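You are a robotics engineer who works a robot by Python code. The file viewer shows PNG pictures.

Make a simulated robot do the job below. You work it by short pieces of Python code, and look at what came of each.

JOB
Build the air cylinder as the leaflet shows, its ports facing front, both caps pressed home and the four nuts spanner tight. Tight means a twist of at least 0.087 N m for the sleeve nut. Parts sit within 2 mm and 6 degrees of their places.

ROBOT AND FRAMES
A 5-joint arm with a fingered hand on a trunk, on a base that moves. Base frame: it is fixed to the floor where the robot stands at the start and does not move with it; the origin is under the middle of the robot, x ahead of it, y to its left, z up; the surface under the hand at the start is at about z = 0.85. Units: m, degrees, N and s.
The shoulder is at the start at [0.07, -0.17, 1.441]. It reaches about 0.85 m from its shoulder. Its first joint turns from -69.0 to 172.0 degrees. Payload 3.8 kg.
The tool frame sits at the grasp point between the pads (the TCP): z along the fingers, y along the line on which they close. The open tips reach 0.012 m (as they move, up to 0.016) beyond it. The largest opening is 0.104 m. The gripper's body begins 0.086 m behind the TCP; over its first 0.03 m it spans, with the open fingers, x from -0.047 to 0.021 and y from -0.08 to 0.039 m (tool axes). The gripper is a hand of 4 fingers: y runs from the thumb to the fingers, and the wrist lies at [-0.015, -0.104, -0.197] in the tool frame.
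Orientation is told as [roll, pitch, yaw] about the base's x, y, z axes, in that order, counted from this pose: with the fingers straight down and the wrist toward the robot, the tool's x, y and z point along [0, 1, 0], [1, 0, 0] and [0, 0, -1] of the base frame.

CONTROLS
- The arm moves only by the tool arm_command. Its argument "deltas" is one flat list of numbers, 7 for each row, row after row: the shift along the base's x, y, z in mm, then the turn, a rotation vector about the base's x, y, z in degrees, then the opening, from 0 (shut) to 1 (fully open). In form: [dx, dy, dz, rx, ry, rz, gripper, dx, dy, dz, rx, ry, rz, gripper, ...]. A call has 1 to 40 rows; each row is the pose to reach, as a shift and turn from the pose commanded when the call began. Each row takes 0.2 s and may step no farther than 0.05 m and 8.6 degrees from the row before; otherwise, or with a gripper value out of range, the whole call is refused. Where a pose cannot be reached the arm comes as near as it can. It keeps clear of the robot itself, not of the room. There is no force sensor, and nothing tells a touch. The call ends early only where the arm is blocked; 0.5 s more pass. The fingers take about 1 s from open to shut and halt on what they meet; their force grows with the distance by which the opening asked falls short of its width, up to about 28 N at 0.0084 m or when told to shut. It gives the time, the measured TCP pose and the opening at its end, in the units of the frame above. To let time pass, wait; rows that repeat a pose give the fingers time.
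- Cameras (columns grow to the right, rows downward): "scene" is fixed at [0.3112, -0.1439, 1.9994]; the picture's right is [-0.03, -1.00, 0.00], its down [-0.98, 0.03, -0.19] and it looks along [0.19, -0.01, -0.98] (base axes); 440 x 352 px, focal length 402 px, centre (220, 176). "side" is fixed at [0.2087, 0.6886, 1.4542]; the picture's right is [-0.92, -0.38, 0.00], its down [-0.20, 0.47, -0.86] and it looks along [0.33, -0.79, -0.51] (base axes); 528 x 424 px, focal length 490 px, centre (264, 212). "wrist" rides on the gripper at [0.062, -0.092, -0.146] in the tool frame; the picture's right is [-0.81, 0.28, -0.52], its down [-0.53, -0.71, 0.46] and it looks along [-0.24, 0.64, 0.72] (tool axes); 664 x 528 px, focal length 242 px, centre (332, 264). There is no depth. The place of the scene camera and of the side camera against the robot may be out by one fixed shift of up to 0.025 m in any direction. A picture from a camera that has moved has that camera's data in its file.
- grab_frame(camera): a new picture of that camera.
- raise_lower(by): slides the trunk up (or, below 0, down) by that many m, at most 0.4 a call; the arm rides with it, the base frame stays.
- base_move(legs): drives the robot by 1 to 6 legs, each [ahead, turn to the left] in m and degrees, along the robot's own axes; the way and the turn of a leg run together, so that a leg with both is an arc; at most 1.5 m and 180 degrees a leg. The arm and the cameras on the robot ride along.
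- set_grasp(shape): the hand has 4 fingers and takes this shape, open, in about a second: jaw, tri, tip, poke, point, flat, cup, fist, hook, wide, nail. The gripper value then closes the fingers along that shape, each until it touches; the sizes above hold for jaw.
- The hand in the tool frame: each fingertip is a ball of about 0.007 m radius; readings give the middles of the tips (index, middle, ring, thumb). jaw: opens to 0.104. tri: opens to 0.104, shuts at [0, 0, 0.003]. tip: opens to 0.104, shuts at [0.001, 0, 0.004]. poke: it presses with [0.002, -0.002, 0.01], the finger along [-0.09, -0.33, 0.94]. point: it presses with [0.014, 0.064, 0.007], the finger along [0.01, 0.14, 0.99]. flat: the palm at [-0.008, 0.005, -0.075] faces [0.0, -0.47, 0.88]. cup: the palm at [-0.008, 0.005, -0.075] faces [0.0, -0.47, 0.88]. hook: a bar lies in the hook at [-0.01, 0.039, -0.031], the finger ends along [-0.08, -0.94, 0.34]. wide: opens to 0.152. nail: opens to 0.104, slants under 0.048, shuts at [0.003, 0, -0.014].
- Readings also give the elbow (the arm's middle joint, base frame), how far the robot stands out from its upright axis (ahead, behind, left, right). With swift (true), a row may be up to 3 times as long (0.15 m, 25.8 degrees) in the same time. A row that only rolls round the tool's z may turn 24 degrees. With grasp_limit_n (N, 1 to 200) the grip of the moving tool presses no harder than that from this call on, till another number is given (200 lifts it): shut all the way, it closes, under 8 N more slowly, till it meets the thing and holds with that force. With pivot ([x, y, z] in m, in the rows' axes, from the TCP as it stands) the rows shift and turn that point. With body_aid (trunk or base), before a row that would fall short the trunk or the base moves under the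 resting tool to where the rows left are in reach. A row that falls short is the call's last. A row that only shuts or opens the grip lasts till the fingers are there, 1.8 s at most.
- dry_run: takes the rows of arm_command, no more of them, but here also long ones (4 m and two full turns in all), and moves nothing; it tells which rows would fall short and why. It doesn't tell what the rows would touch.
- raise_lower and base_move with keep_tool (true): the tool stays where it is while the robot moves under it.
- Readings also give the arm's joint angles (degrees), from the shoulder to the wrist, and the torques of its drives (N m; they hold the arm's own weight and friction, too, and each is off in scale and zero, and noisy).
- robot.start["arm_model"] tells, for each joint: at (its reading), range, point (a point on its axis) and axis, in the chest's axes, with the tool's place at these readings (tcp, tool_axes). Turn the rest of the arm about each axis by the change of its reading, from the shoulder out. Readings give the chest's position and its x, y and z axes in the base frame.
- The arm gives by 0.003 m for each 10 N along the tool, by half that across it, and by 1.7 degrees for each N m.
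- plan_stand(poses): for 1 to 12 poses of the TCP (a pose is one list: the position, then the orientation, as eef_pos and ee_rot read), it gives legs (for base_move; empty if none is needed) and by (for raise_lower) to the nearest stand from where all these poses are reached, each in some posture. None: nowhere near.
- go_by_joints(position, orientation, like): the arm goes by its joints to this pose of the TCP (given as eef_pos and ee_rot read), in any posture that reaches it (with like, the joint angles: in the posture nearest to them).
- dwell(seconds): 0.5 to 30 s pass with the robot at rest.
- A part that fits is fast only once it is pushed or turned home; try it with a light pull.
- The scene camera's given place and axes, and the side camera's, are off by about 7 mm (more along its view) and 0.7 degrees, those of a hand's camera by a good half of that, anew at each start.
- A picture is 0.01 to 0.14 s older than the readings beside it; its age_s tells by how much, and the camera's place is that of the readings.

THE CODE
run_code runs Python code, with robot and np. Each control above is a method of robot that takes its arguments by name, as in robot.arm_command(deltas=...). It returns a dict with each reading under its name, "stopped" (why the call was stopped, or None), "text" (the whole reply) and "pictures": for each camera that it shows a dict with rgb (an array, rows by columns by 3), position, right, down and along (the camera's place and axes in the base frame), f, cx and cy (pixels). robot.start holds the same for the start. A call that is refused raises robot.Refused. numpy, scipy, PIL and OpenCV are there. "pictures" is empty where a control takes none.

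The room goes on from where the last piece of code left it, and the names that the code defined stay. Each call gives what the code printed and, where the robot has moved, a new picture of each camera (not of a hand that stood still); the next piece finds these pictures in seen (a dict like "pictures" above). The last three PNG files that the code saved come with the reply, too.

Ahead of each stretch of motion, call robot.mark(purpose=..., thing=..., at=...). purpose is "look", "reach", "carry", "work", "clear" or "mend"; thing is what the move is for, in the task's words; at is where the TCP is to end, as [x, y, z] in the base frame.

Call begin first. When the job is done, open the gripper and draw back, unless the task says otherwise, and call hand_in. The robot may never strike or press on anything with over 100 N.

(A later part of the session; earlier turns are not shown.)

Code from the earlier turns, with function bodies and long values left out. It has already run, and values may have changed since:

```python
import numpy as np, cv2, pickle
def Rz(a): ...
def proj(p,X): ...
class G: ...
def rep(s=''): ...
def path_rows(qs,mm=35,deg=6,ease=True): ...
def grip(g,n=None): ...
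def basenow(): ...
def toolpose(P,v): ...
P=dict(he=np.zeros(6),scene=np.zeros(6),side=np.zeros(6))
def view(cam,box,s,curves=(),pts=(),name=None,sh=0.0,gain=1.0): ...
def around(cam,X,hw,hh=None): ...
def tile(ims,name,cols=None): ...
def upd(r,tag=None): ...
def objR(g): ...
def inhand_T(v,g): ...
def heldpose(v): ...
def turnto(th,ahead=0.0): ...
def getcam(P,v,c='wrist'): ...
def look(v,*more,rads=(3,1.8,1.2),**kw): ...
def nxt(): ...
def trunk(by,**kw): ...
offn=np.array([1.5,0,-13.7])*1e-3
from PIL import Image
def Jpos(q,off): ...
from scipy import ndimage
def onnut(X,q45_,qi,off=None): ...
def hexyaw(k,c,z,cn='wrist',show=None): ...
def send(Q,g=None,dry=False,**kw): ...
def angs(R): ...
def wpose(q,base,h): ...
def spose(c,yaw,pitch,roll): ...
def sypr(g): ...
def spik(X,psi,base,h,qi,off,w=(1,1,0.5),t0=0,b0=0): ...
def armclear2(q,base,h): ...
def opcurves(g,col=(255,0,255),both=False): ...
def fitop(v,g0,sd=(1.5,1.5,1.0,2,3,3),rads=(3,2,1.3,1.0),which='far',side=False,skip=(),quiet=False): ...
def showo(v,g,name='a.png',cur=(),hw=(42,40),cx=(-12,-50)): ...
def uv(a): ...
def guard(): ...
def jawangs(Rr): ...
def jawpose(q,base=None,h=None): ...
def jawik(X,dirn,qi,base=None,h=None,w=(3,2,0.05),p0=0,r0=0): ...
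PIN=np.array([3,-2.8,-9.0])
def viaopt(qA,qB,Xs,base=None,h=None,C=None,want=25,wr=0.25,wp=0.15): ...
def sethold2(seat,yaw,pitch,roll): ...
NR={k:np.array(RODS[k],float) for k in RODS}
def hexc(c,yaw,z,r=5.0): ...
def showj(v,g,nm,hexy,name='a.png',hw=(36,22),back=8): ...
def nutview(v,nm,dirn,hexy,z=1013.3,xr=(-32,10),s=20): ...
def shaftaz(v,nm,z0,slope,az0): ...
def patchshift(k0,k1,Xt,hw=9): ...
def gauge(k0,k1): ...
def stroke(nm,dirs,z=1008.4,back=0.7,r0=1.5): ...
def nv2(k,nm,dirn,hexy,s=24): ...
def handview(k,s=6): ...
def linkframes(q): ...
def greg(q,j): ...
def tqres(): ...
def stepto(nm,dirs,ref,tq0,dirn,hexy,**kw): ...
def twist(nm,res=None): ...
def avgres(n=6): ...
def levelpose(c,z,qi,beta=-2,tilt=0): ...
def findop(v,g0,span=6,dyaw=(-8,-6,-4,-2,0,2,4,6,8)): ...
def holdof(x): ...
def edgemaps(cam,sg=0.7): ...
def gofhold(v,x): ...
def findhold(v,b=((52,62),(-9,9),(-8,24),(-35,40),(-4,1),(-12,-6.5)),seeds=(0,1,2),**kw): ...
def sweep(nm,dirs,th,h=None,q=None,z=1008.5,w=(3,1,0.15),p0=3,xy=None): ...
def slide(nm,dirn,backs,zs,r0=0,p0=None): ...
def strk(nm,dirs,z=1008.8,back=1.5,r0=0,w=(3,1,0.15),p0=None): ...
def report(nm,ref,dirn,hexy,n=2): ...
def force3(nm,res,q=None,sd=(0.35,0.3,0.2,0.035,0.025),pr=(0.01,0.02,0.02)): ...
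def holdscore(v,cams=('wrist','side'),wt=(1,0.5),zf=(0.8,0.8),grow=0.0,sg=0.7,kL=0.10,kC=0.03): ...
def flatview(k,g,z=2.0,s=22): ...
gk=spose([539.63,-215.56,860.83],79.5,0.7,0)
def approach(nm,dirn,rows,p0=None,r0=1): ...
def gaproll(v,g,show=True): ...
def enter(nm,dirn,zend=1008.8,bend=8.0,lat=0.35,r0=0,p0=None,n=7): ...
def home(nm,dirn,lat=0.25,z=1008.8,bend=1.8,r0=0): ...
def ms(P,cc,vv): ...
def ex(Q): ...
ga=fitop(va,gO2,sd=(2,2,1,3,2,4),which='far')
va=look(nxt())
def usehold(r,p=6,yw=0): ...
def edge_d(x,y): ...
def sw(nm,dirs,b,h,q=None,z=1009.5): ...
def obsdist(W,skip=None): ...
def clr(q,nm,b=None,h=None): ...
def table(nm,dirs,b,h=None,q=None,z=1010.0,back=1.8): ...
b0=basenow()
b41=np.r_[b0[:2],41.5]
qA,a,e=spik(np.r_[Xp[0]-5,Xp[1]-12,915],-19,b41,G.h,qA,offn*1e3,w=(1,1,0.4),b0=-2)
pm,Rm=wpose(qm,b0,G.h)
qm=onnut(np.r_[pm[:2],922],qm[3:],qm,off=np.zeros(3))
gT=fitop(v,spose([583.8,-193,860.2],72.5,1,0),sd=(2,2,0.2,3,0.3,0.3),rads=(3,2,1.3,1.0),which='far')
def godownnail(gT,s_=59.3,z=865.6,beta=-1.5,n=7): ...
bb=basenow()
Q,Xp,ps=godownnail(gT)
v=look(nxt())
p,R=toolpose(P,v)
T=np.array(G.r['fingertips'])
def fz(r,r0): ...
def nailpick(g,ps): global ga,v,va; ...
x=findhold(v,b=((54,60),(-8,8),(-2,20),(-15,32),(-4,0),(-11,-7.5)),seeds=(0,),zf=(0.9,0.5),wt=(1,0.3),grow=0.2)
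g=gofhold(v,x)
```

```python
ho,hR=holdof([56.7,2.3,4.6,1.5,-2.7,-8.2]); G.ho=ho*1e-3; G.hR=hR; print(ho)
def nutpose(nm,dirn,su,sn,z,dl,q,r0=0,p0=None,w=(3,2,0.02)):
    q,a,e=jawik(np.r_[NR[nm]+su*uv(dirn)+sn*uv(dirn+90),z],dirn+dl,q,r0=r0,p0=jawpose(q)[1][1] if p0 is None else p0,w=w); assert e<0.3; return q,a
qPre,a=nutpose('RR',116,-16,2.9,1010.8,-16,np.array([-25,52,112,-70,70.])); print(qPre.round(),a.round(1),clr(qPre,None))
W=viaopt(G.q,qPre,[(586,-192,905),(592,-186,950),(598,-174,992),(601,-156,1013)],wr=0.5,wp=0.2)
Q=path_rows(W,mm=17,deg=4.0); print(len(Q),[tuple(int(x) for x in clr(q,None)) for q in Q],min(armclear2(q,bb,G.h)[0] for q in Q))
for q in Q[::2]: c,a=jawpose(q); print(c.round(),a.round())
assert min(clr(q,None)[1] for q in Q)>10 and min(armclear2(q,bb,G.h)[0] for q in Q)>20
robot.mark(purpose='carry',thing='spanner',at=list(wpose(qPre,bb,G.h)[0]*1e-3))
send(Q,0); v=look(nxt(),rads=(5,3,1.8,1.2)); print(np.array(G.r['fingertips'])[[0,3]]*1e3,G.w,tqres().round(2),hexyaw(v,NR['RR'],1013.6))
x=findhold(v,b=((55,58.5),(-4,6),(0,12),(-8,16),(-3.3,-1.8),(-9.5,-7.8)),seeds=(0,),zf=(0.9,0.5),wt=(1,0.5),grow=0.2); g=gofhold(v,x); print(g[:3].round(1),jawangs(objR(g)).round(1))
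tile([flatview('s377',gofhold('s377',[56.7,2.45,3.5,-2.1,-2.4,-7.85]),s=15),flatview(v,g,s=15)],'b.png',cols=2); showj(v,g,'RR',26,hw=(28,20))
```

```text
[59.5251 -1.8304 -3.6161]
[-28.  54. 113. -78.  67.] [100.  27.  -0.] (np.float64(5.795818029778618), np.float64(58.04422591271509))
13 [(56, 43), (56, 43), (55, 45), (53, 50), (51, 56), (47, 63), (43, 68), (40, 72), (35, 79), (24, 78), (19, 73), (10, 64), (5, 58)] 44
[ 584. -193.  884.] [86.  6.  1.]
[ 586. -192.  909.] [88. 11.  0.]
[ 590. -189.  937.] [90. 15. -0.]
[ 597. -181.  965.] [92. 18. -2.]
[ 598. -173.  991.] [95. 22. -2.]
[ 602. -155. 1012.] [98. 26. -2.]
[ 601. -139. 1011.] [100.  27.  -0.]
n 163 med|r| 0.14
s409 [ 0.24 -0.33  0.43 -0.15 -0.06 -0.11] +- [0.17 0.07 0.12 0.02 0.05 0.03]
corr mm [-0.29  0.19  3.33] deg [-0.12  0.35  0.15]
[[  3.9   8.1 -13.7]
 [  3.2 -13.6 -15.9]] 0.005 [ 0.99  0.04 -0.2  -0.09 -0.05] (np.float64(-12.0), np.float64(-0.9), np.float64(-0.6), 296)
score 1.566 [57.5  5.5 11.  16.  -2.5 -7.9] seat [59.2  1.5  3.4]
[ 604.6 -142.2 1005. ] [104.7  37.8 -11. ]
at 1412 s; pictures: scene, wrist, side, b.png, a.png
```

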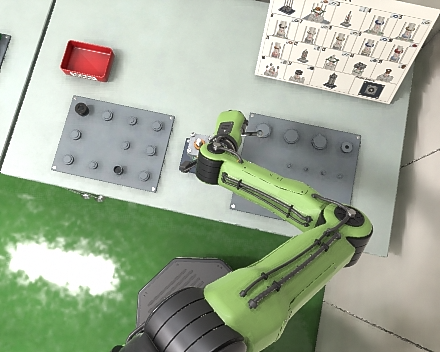

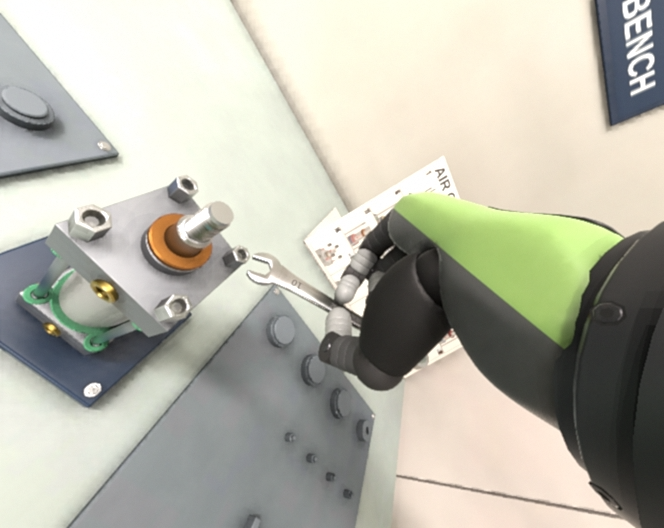

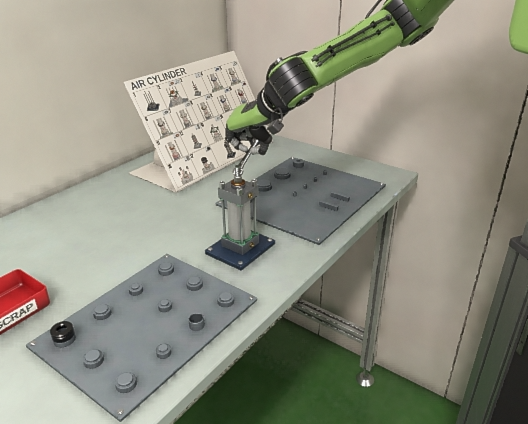

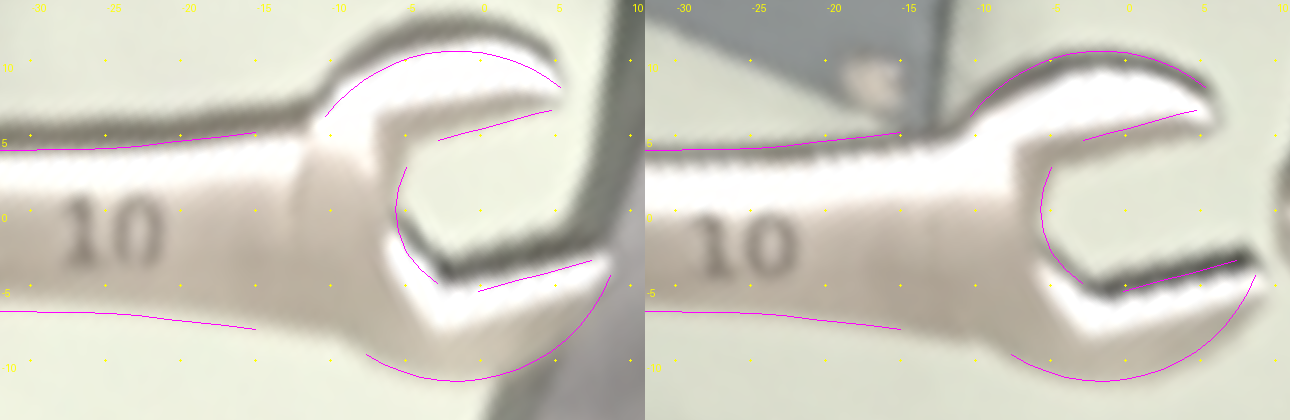

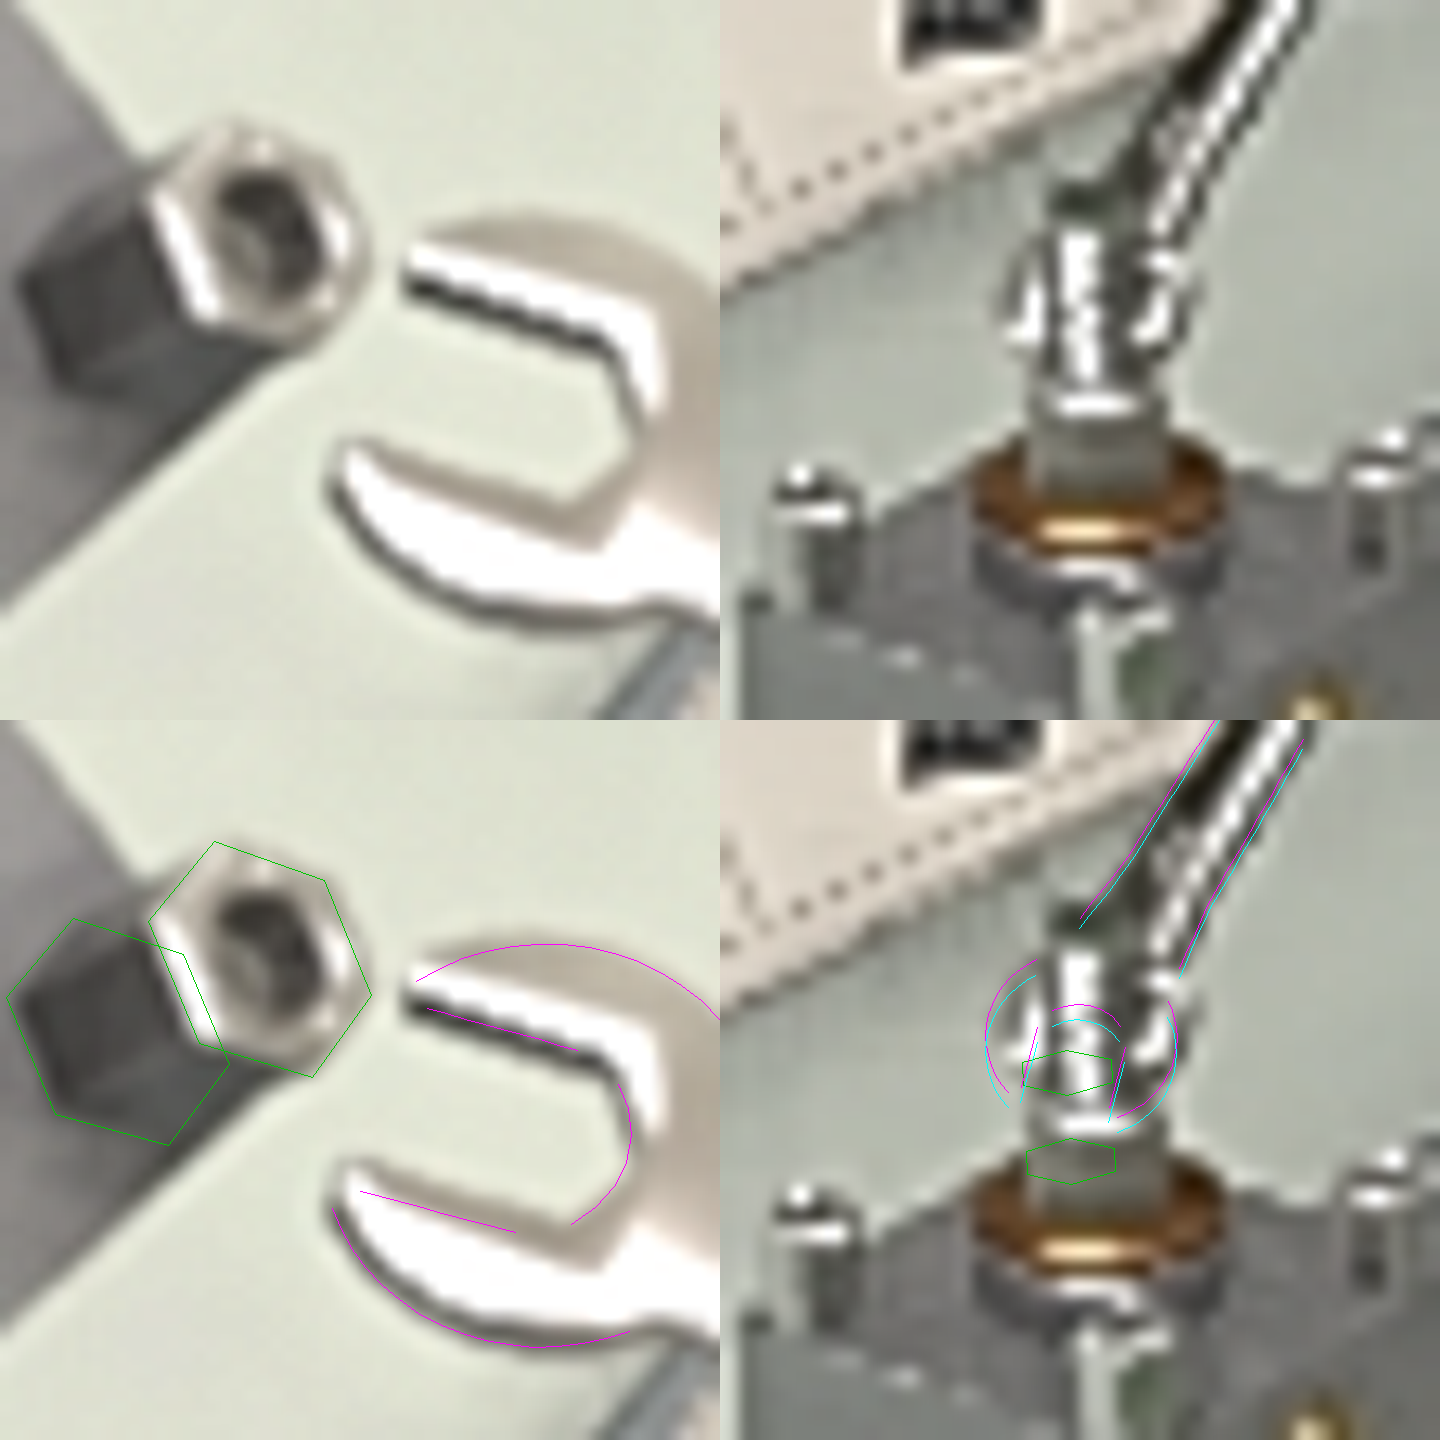

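```python
g377=gofhold('s377',[56.7,2.45,3.5,-2.1,-2.4,-7.85]); g=heldpose(v)
ims=[]
for k,g_ in (('s377',g377),(v,g)):
    c=getcam(P,k); ims.append(view(c,[240,243,320,305],11,sh=0.5,curves=opcurves(g_)))
for k,g_ in (('s377',g377),(v,g)):
    c=getcam(P,k,'side'); ims.append(view(c,around(c,(g_[:3]-objR(g_)[:,0]*14)*1e-3,27),31,sh=0.5,gain=1.2,curves=opcurves(g_,both=True)))
tile(ims,'a.png',cols=2); print(g[:3],jawangs(objR(g)))
```

```text
[ 600.8546 -139.1719 1011.1209] [100.0023  27.0311   0.3232]
at 1412 s; pictures: none, as the robot has not moved
```

```python
im=Image.open('a.png'); print(im.size); im.resize((1600,int(im.size[1]*1600/im.size[0])),Image.LANCZOS).save('b.png')
```

```text
(3348, 3348)
at 1412 s; pictures: b.png
```

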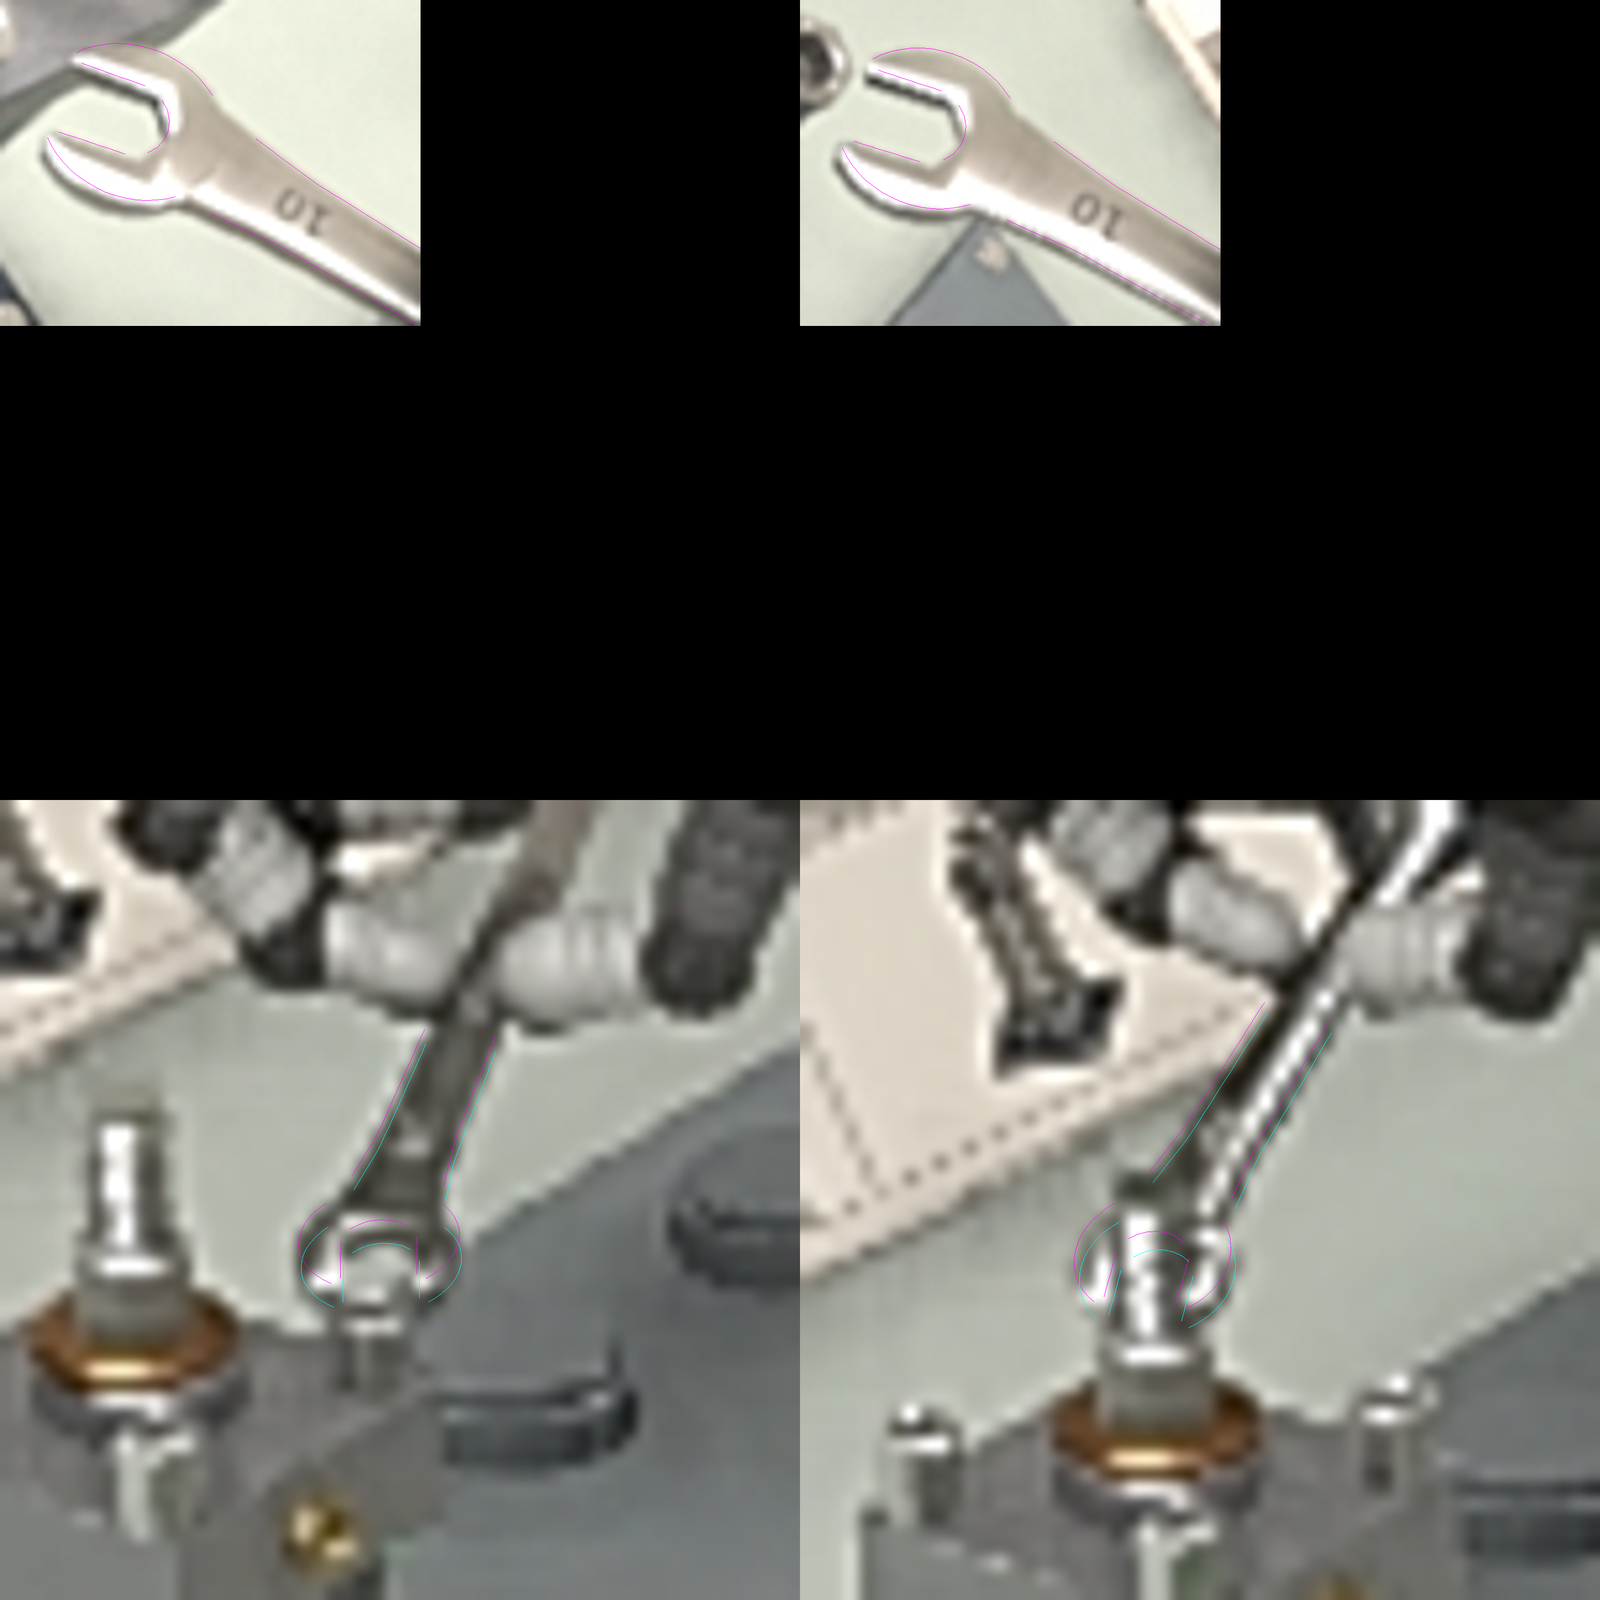

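```python
G.ho=G.ho+G.hR@np.array([0.25,0.2,0])*1e-3
def tippath(nm,dirn,rows,z,side=1,r0=0):
    """rows: leading tip along, across (toward its own side +), and the jaw's turn away from the flats"""
    Q=[];q=G.q; s=np.radians(jawpose(G.q)[1][1]); L=7.3*np.cos(s)+2.1*abs(np.sin(s))+0.25; zs=np.broadcast_to(z,len(rows))
    for (tu,tn,dl),z_ in zip(rows,zs):
        dl=-side*dl; S=np.array([tu,side*tn])-Rz(dl)[:2,:2]@[L,side*5.25]; q,a=nutpose(nm,dirn,S[0],S[1],z_,dl,q,r0=r0); Q.append(q)
    print('L %.1f seat end'%L,S.round(1),a.round(1),q.round()); return np.array(Q)
LEAD=[(-5.5,5.9,16),(-3.6,5.9,16),(-2.0,5.9,16),(-1.4,5.6,16),(-1.3,4.8,15),(-1.2,4.3,12.5),(-1.1,4.2,9),(-0.9,4.3,5.5),(-0.6,4.4,2.5),(-0.3,4.5,0.8),(-0.1,4.6,0)]
r_free=0.5*(tqres()+avgres(1)[0]); Q=tippath('RR',116,LEAD,np.interp(np.arange(11),[0,3],[1010.6,1010.0]))
robot.mark(purpose='work',thing='rear right nut',at=list(wpose(Q[-1],basenow(),G.h)[0]*1e-3))
send(Q,0); r=tqres(); v=look(nxt()); print(np.array(G.r['fingertips'])[[0,3]]*1e3,G.w,r_free.round(2),r.round(2)); print(force3('RR',r-r_free,sd=(0.6,0.5,0.35,0.06,0.05),pr=(0.5,0.1,0.7)))
g=heldpose(v); print(g[:3].round(1),jawangs(objR(g)).round(1)); showj(v,g,'RR',26,hw=(26,20))
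```

```text
L 7.7 seat end [-7.8 -0.7] [116.  27.  -0.] [-33.  60. 112. -63.  63.]
n 171 med|r| 0.09
s410 [ 0.47 -0.36 -0.39 -0.08 -0.02 -0.03] +- [0.18 0.08 0.13 0.03 0.06 0.03]
corr mm [0.4  0.08 3.49] deg [-0.24  0.21  0.28]
[[  3.9   8.1 -13.7]
 [  1.6 -12.9 -14.7]] 0.005 [ 0.35  0.36 -0.07 -0.03 -0.02] [ 0.23 -0.08  0.51  0.24  0.14]
twist 0.023 +- 0.056 | F tang 0.4 in 1.6 up -0.4 (+-[1.  0.4 1. ]) left over [-0.19 -0.04 -0.04 -0.02  0.12]
[ 601.2 -130.  1010. ] [116.1  27.2  -0.1]
at 1415 s; pictures: scene, wrist, side, a.png
```

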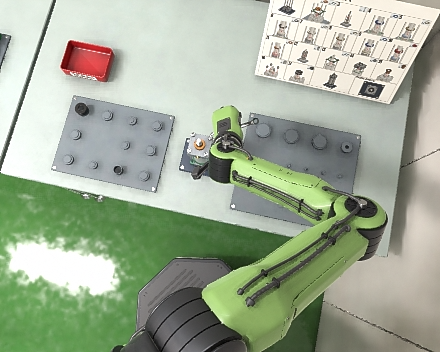

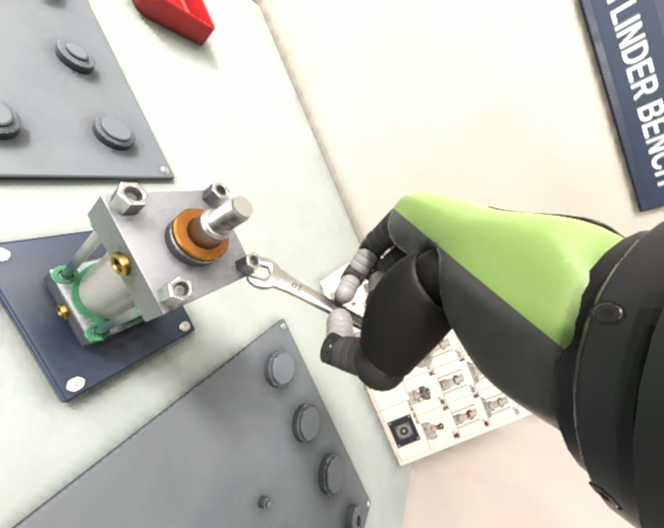

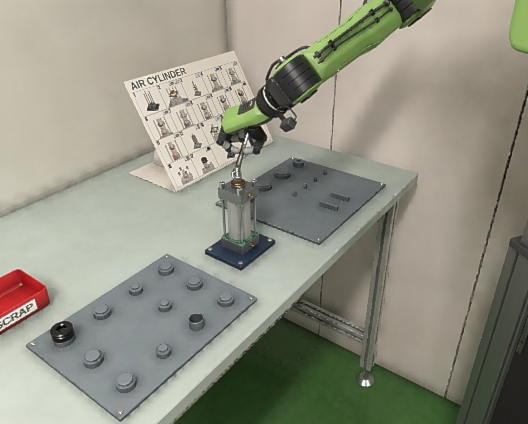

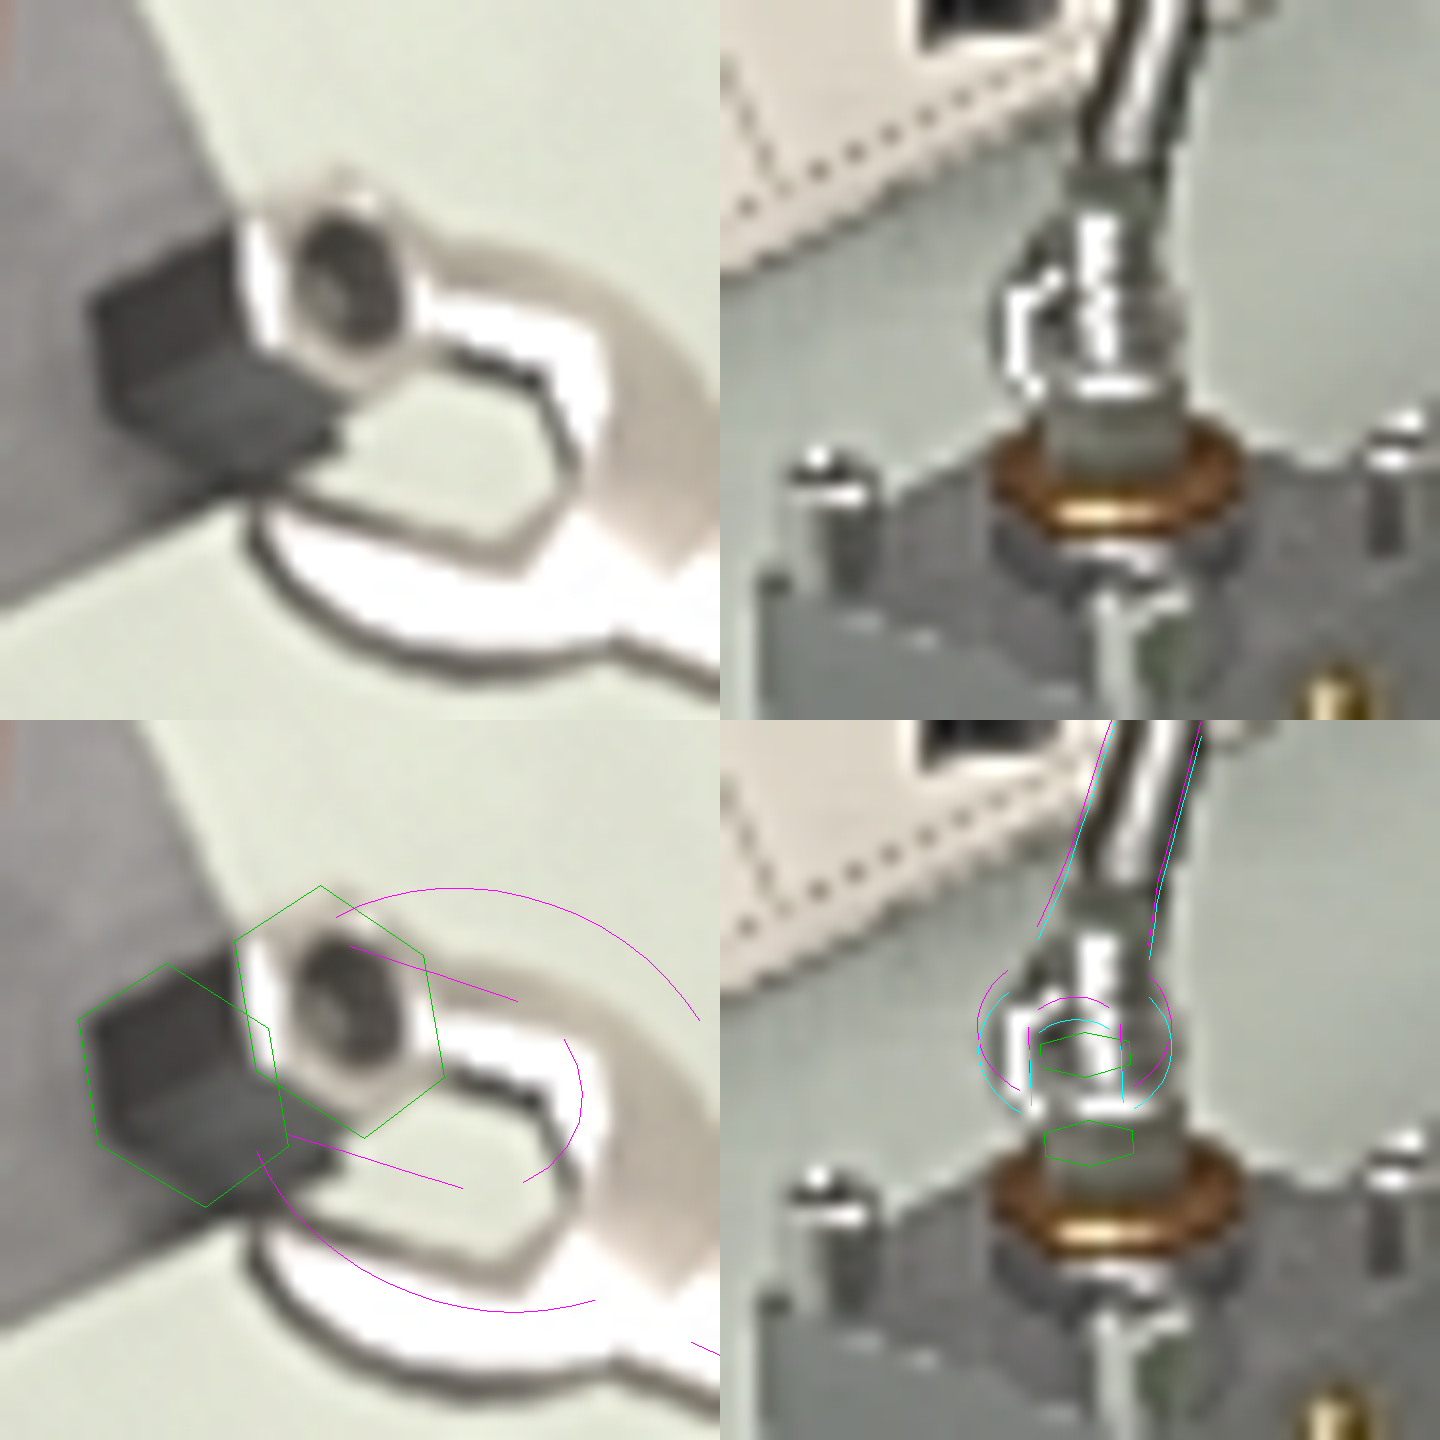

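```python
def cmp2(v,g,nm,hexy,name='a.png',ref=None):
    cur=[(hexc(NR[nm],hexy,z)*1e-3,(0,200,0)) for z in (1013.2,1002)] if nm else []; ims=[]
    for k in (0,1):
        c=getcam(P,v); ims.append(view(c,[228,240,318,310],9,sh=0.5,curves=(cur+opcurves(g)) if k else ()))
        c=getcam(P,v,'side'); u=proj(c,(g[:3]-objR(g)[:,0]*18)*1e-3).round(); ims.append(view(c,[int(u[0])-22,int(u[1])-17,int(u[0])+23,int(u[1])+18],18,sh=0.5,gain=1.2,curves=(cur+opcurves(g,both=True)) if k else ()))
    tile(ims,name,cols=2)
for wt in ((1,0.5),(1,1.5)):
    x=findhold(v,b=((55,58),(-7,5),(2,20),(-6,12),(-3.3,-1.8),(-9.5,-7.8)),seeds=(0,1),zf=(0.9,0.5),wt=wt,grow=0.2); g=gofhold(v,x); d=g[:2]-NR['RR']; print(g[:3].round(1),jawangs(objR(g)).round(1),'u,n',(d@uv(116)).round(1),(d@uv(206)).round(1))
cmp2(v,g,'RR',26); tile([flatview('s377',g377,s=15),flatview(v,g,s=15)],'b.png',cols=2)
```

```text
score 1.601 [56.2  2.2 10.4  8.7 -2.9 -8. ] seat [58.3 -2.2  2.4]
score 1.624 [56.1  0.9  7.2 -0.9 -3.2 -7.9] seat [58.6 -3.7 -0.9]
[ 600.3 -132.3 1007.8] [116.   29.1   3.1] u,n -10.0 0.7
score 2.728 [56.1  0.9  7.1  1.4 -3.1 -7.8] seat [58.6 -3.6 -0.9]
score 2.777 [55.   2.7 10.5 10.1 -3.3 -8.4] seat [57.  -2.1  1.9]
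[ 602.6 -134.3 1006. ] [119.9  35.3  -5.8] u,n -12.8 -0.4
at 1415 s; pictures: a.png, b.png
```

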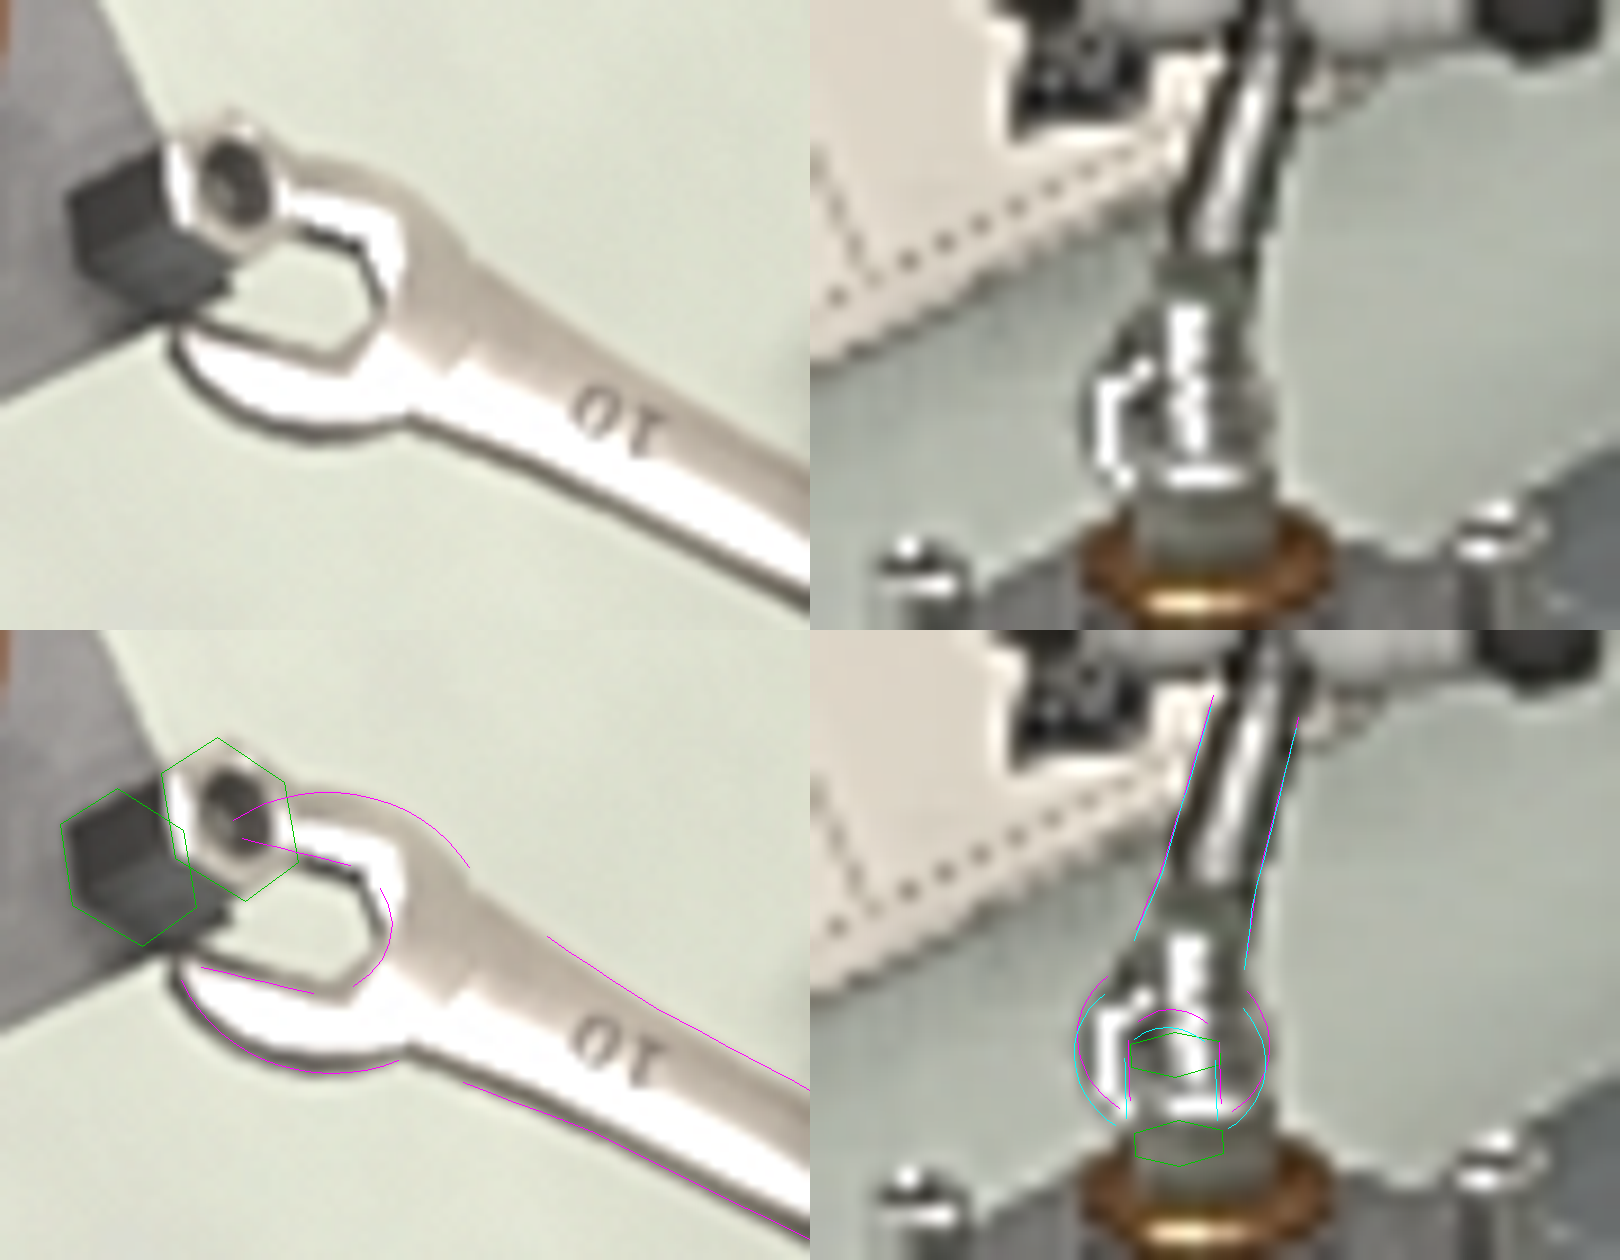

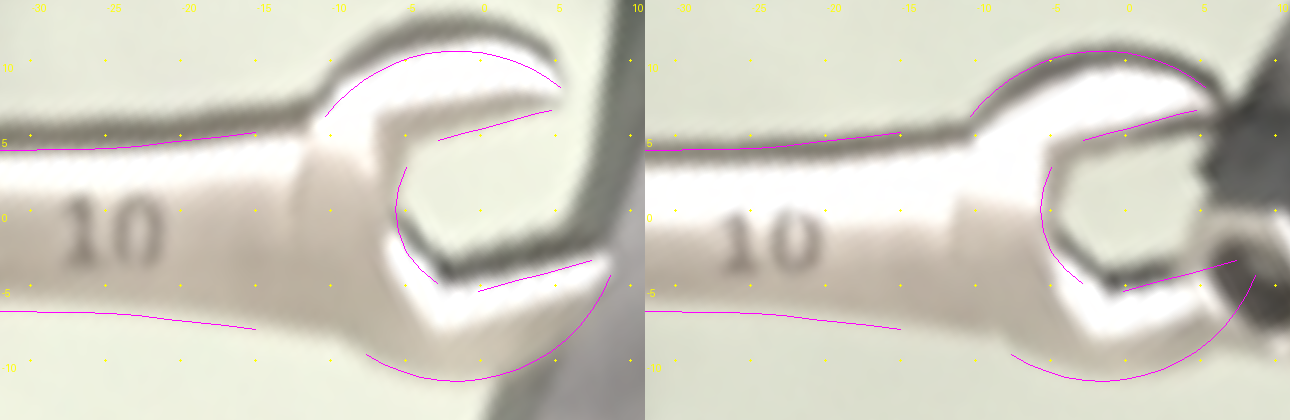

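```python
def cylcur(): return [(circ0((580.2,-96),r,z,32)*1e-3,(255,255,0)) for r,z in ((5.8,1046.3),(7.85,1025.5),(14,1014))]+[(hexc(NR[k],h_,z)*1e-3,(0,255,0)) for k,h_ in (('FR',-28),('RL',13),('FL',12)) for z in (1013.3,1002)]
c=getcam(P,v,'side'); u=proj(c,np.array([0.58,-0.096,1.02])).round().astype(int); box=[u[0]-24,u[1]-20,u[0]+24,u[1]+20]
# mean of many frames with nothing near the cylinder, for less noise
ks=['s373','s374','s375','s376','s400','s401','s402','s403']; cm=dict(c); cm['rgb']=np.mean([getcam(P,k,'side')['rgb'].astype(float) for k in ks[:4]],0).astype(np.uint8)
tile([view(cm,box,19,sh=0.5,gain=1.2),view(cm,box,19,sh=0.5,gain=1.2,curves=cylcur())],'a.png',cols=2)
a=cm['rgb'].astype(float)
def prof(X,hw=14):
    t=np.array([-0.903,-0.43,0]); s=np.arange(-hw,hw+0.01,0.1); uu=(proj(c,(np.array(X)+s[:,None]*t)*1e-3)-0.5)[:,::-1].T; return s,np.stack([ndimage.map_coordinates(a[...,i],uu,order=3) for i in range(3)],-1)
for X,r in (((580.2,-96,1014),14),((580.2,-96,1044),5.8),((580.2,-96,1038),5.8),((580.2,-96,1020),7.85)):
    s,p_=prof(X,r+5); ch=(p_[:,0]-p_[:,2]) if r>10 else p_.mean(1); gd=np.abs(np.gradient(ch)); L=s[np.argmax(gd*(s<-r+2.5))]; R_=s[np.argmax(gd*(s>r-2.5))]; print(X,r,L.round(1),R_.round(1),'middle',((L+R_)/2).round(2))
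cw=getcam(P,v); view(cw,[60,170,260,340],8,sh=0.5,curves=cylcur()+[(hexc(NR['RR'],26,z)*1e-3,(0,255,0)) for z in (1013.3,1002)]).save('b.png')
```

```text
(580.2, -96, 1014) 14 -13.1 13.6 middle 0.25
(580.2, -96, 1044) 5.8 -4.6 5.2 middle 0.3
(580.2, -96, 1038) 5.8 -3.3 5.1 middle 0.9
(580.2, -96, 1020) 7.85 -7.5 8.1 middle 0.35
at 1415 s; pictures: a.png, b.png
```

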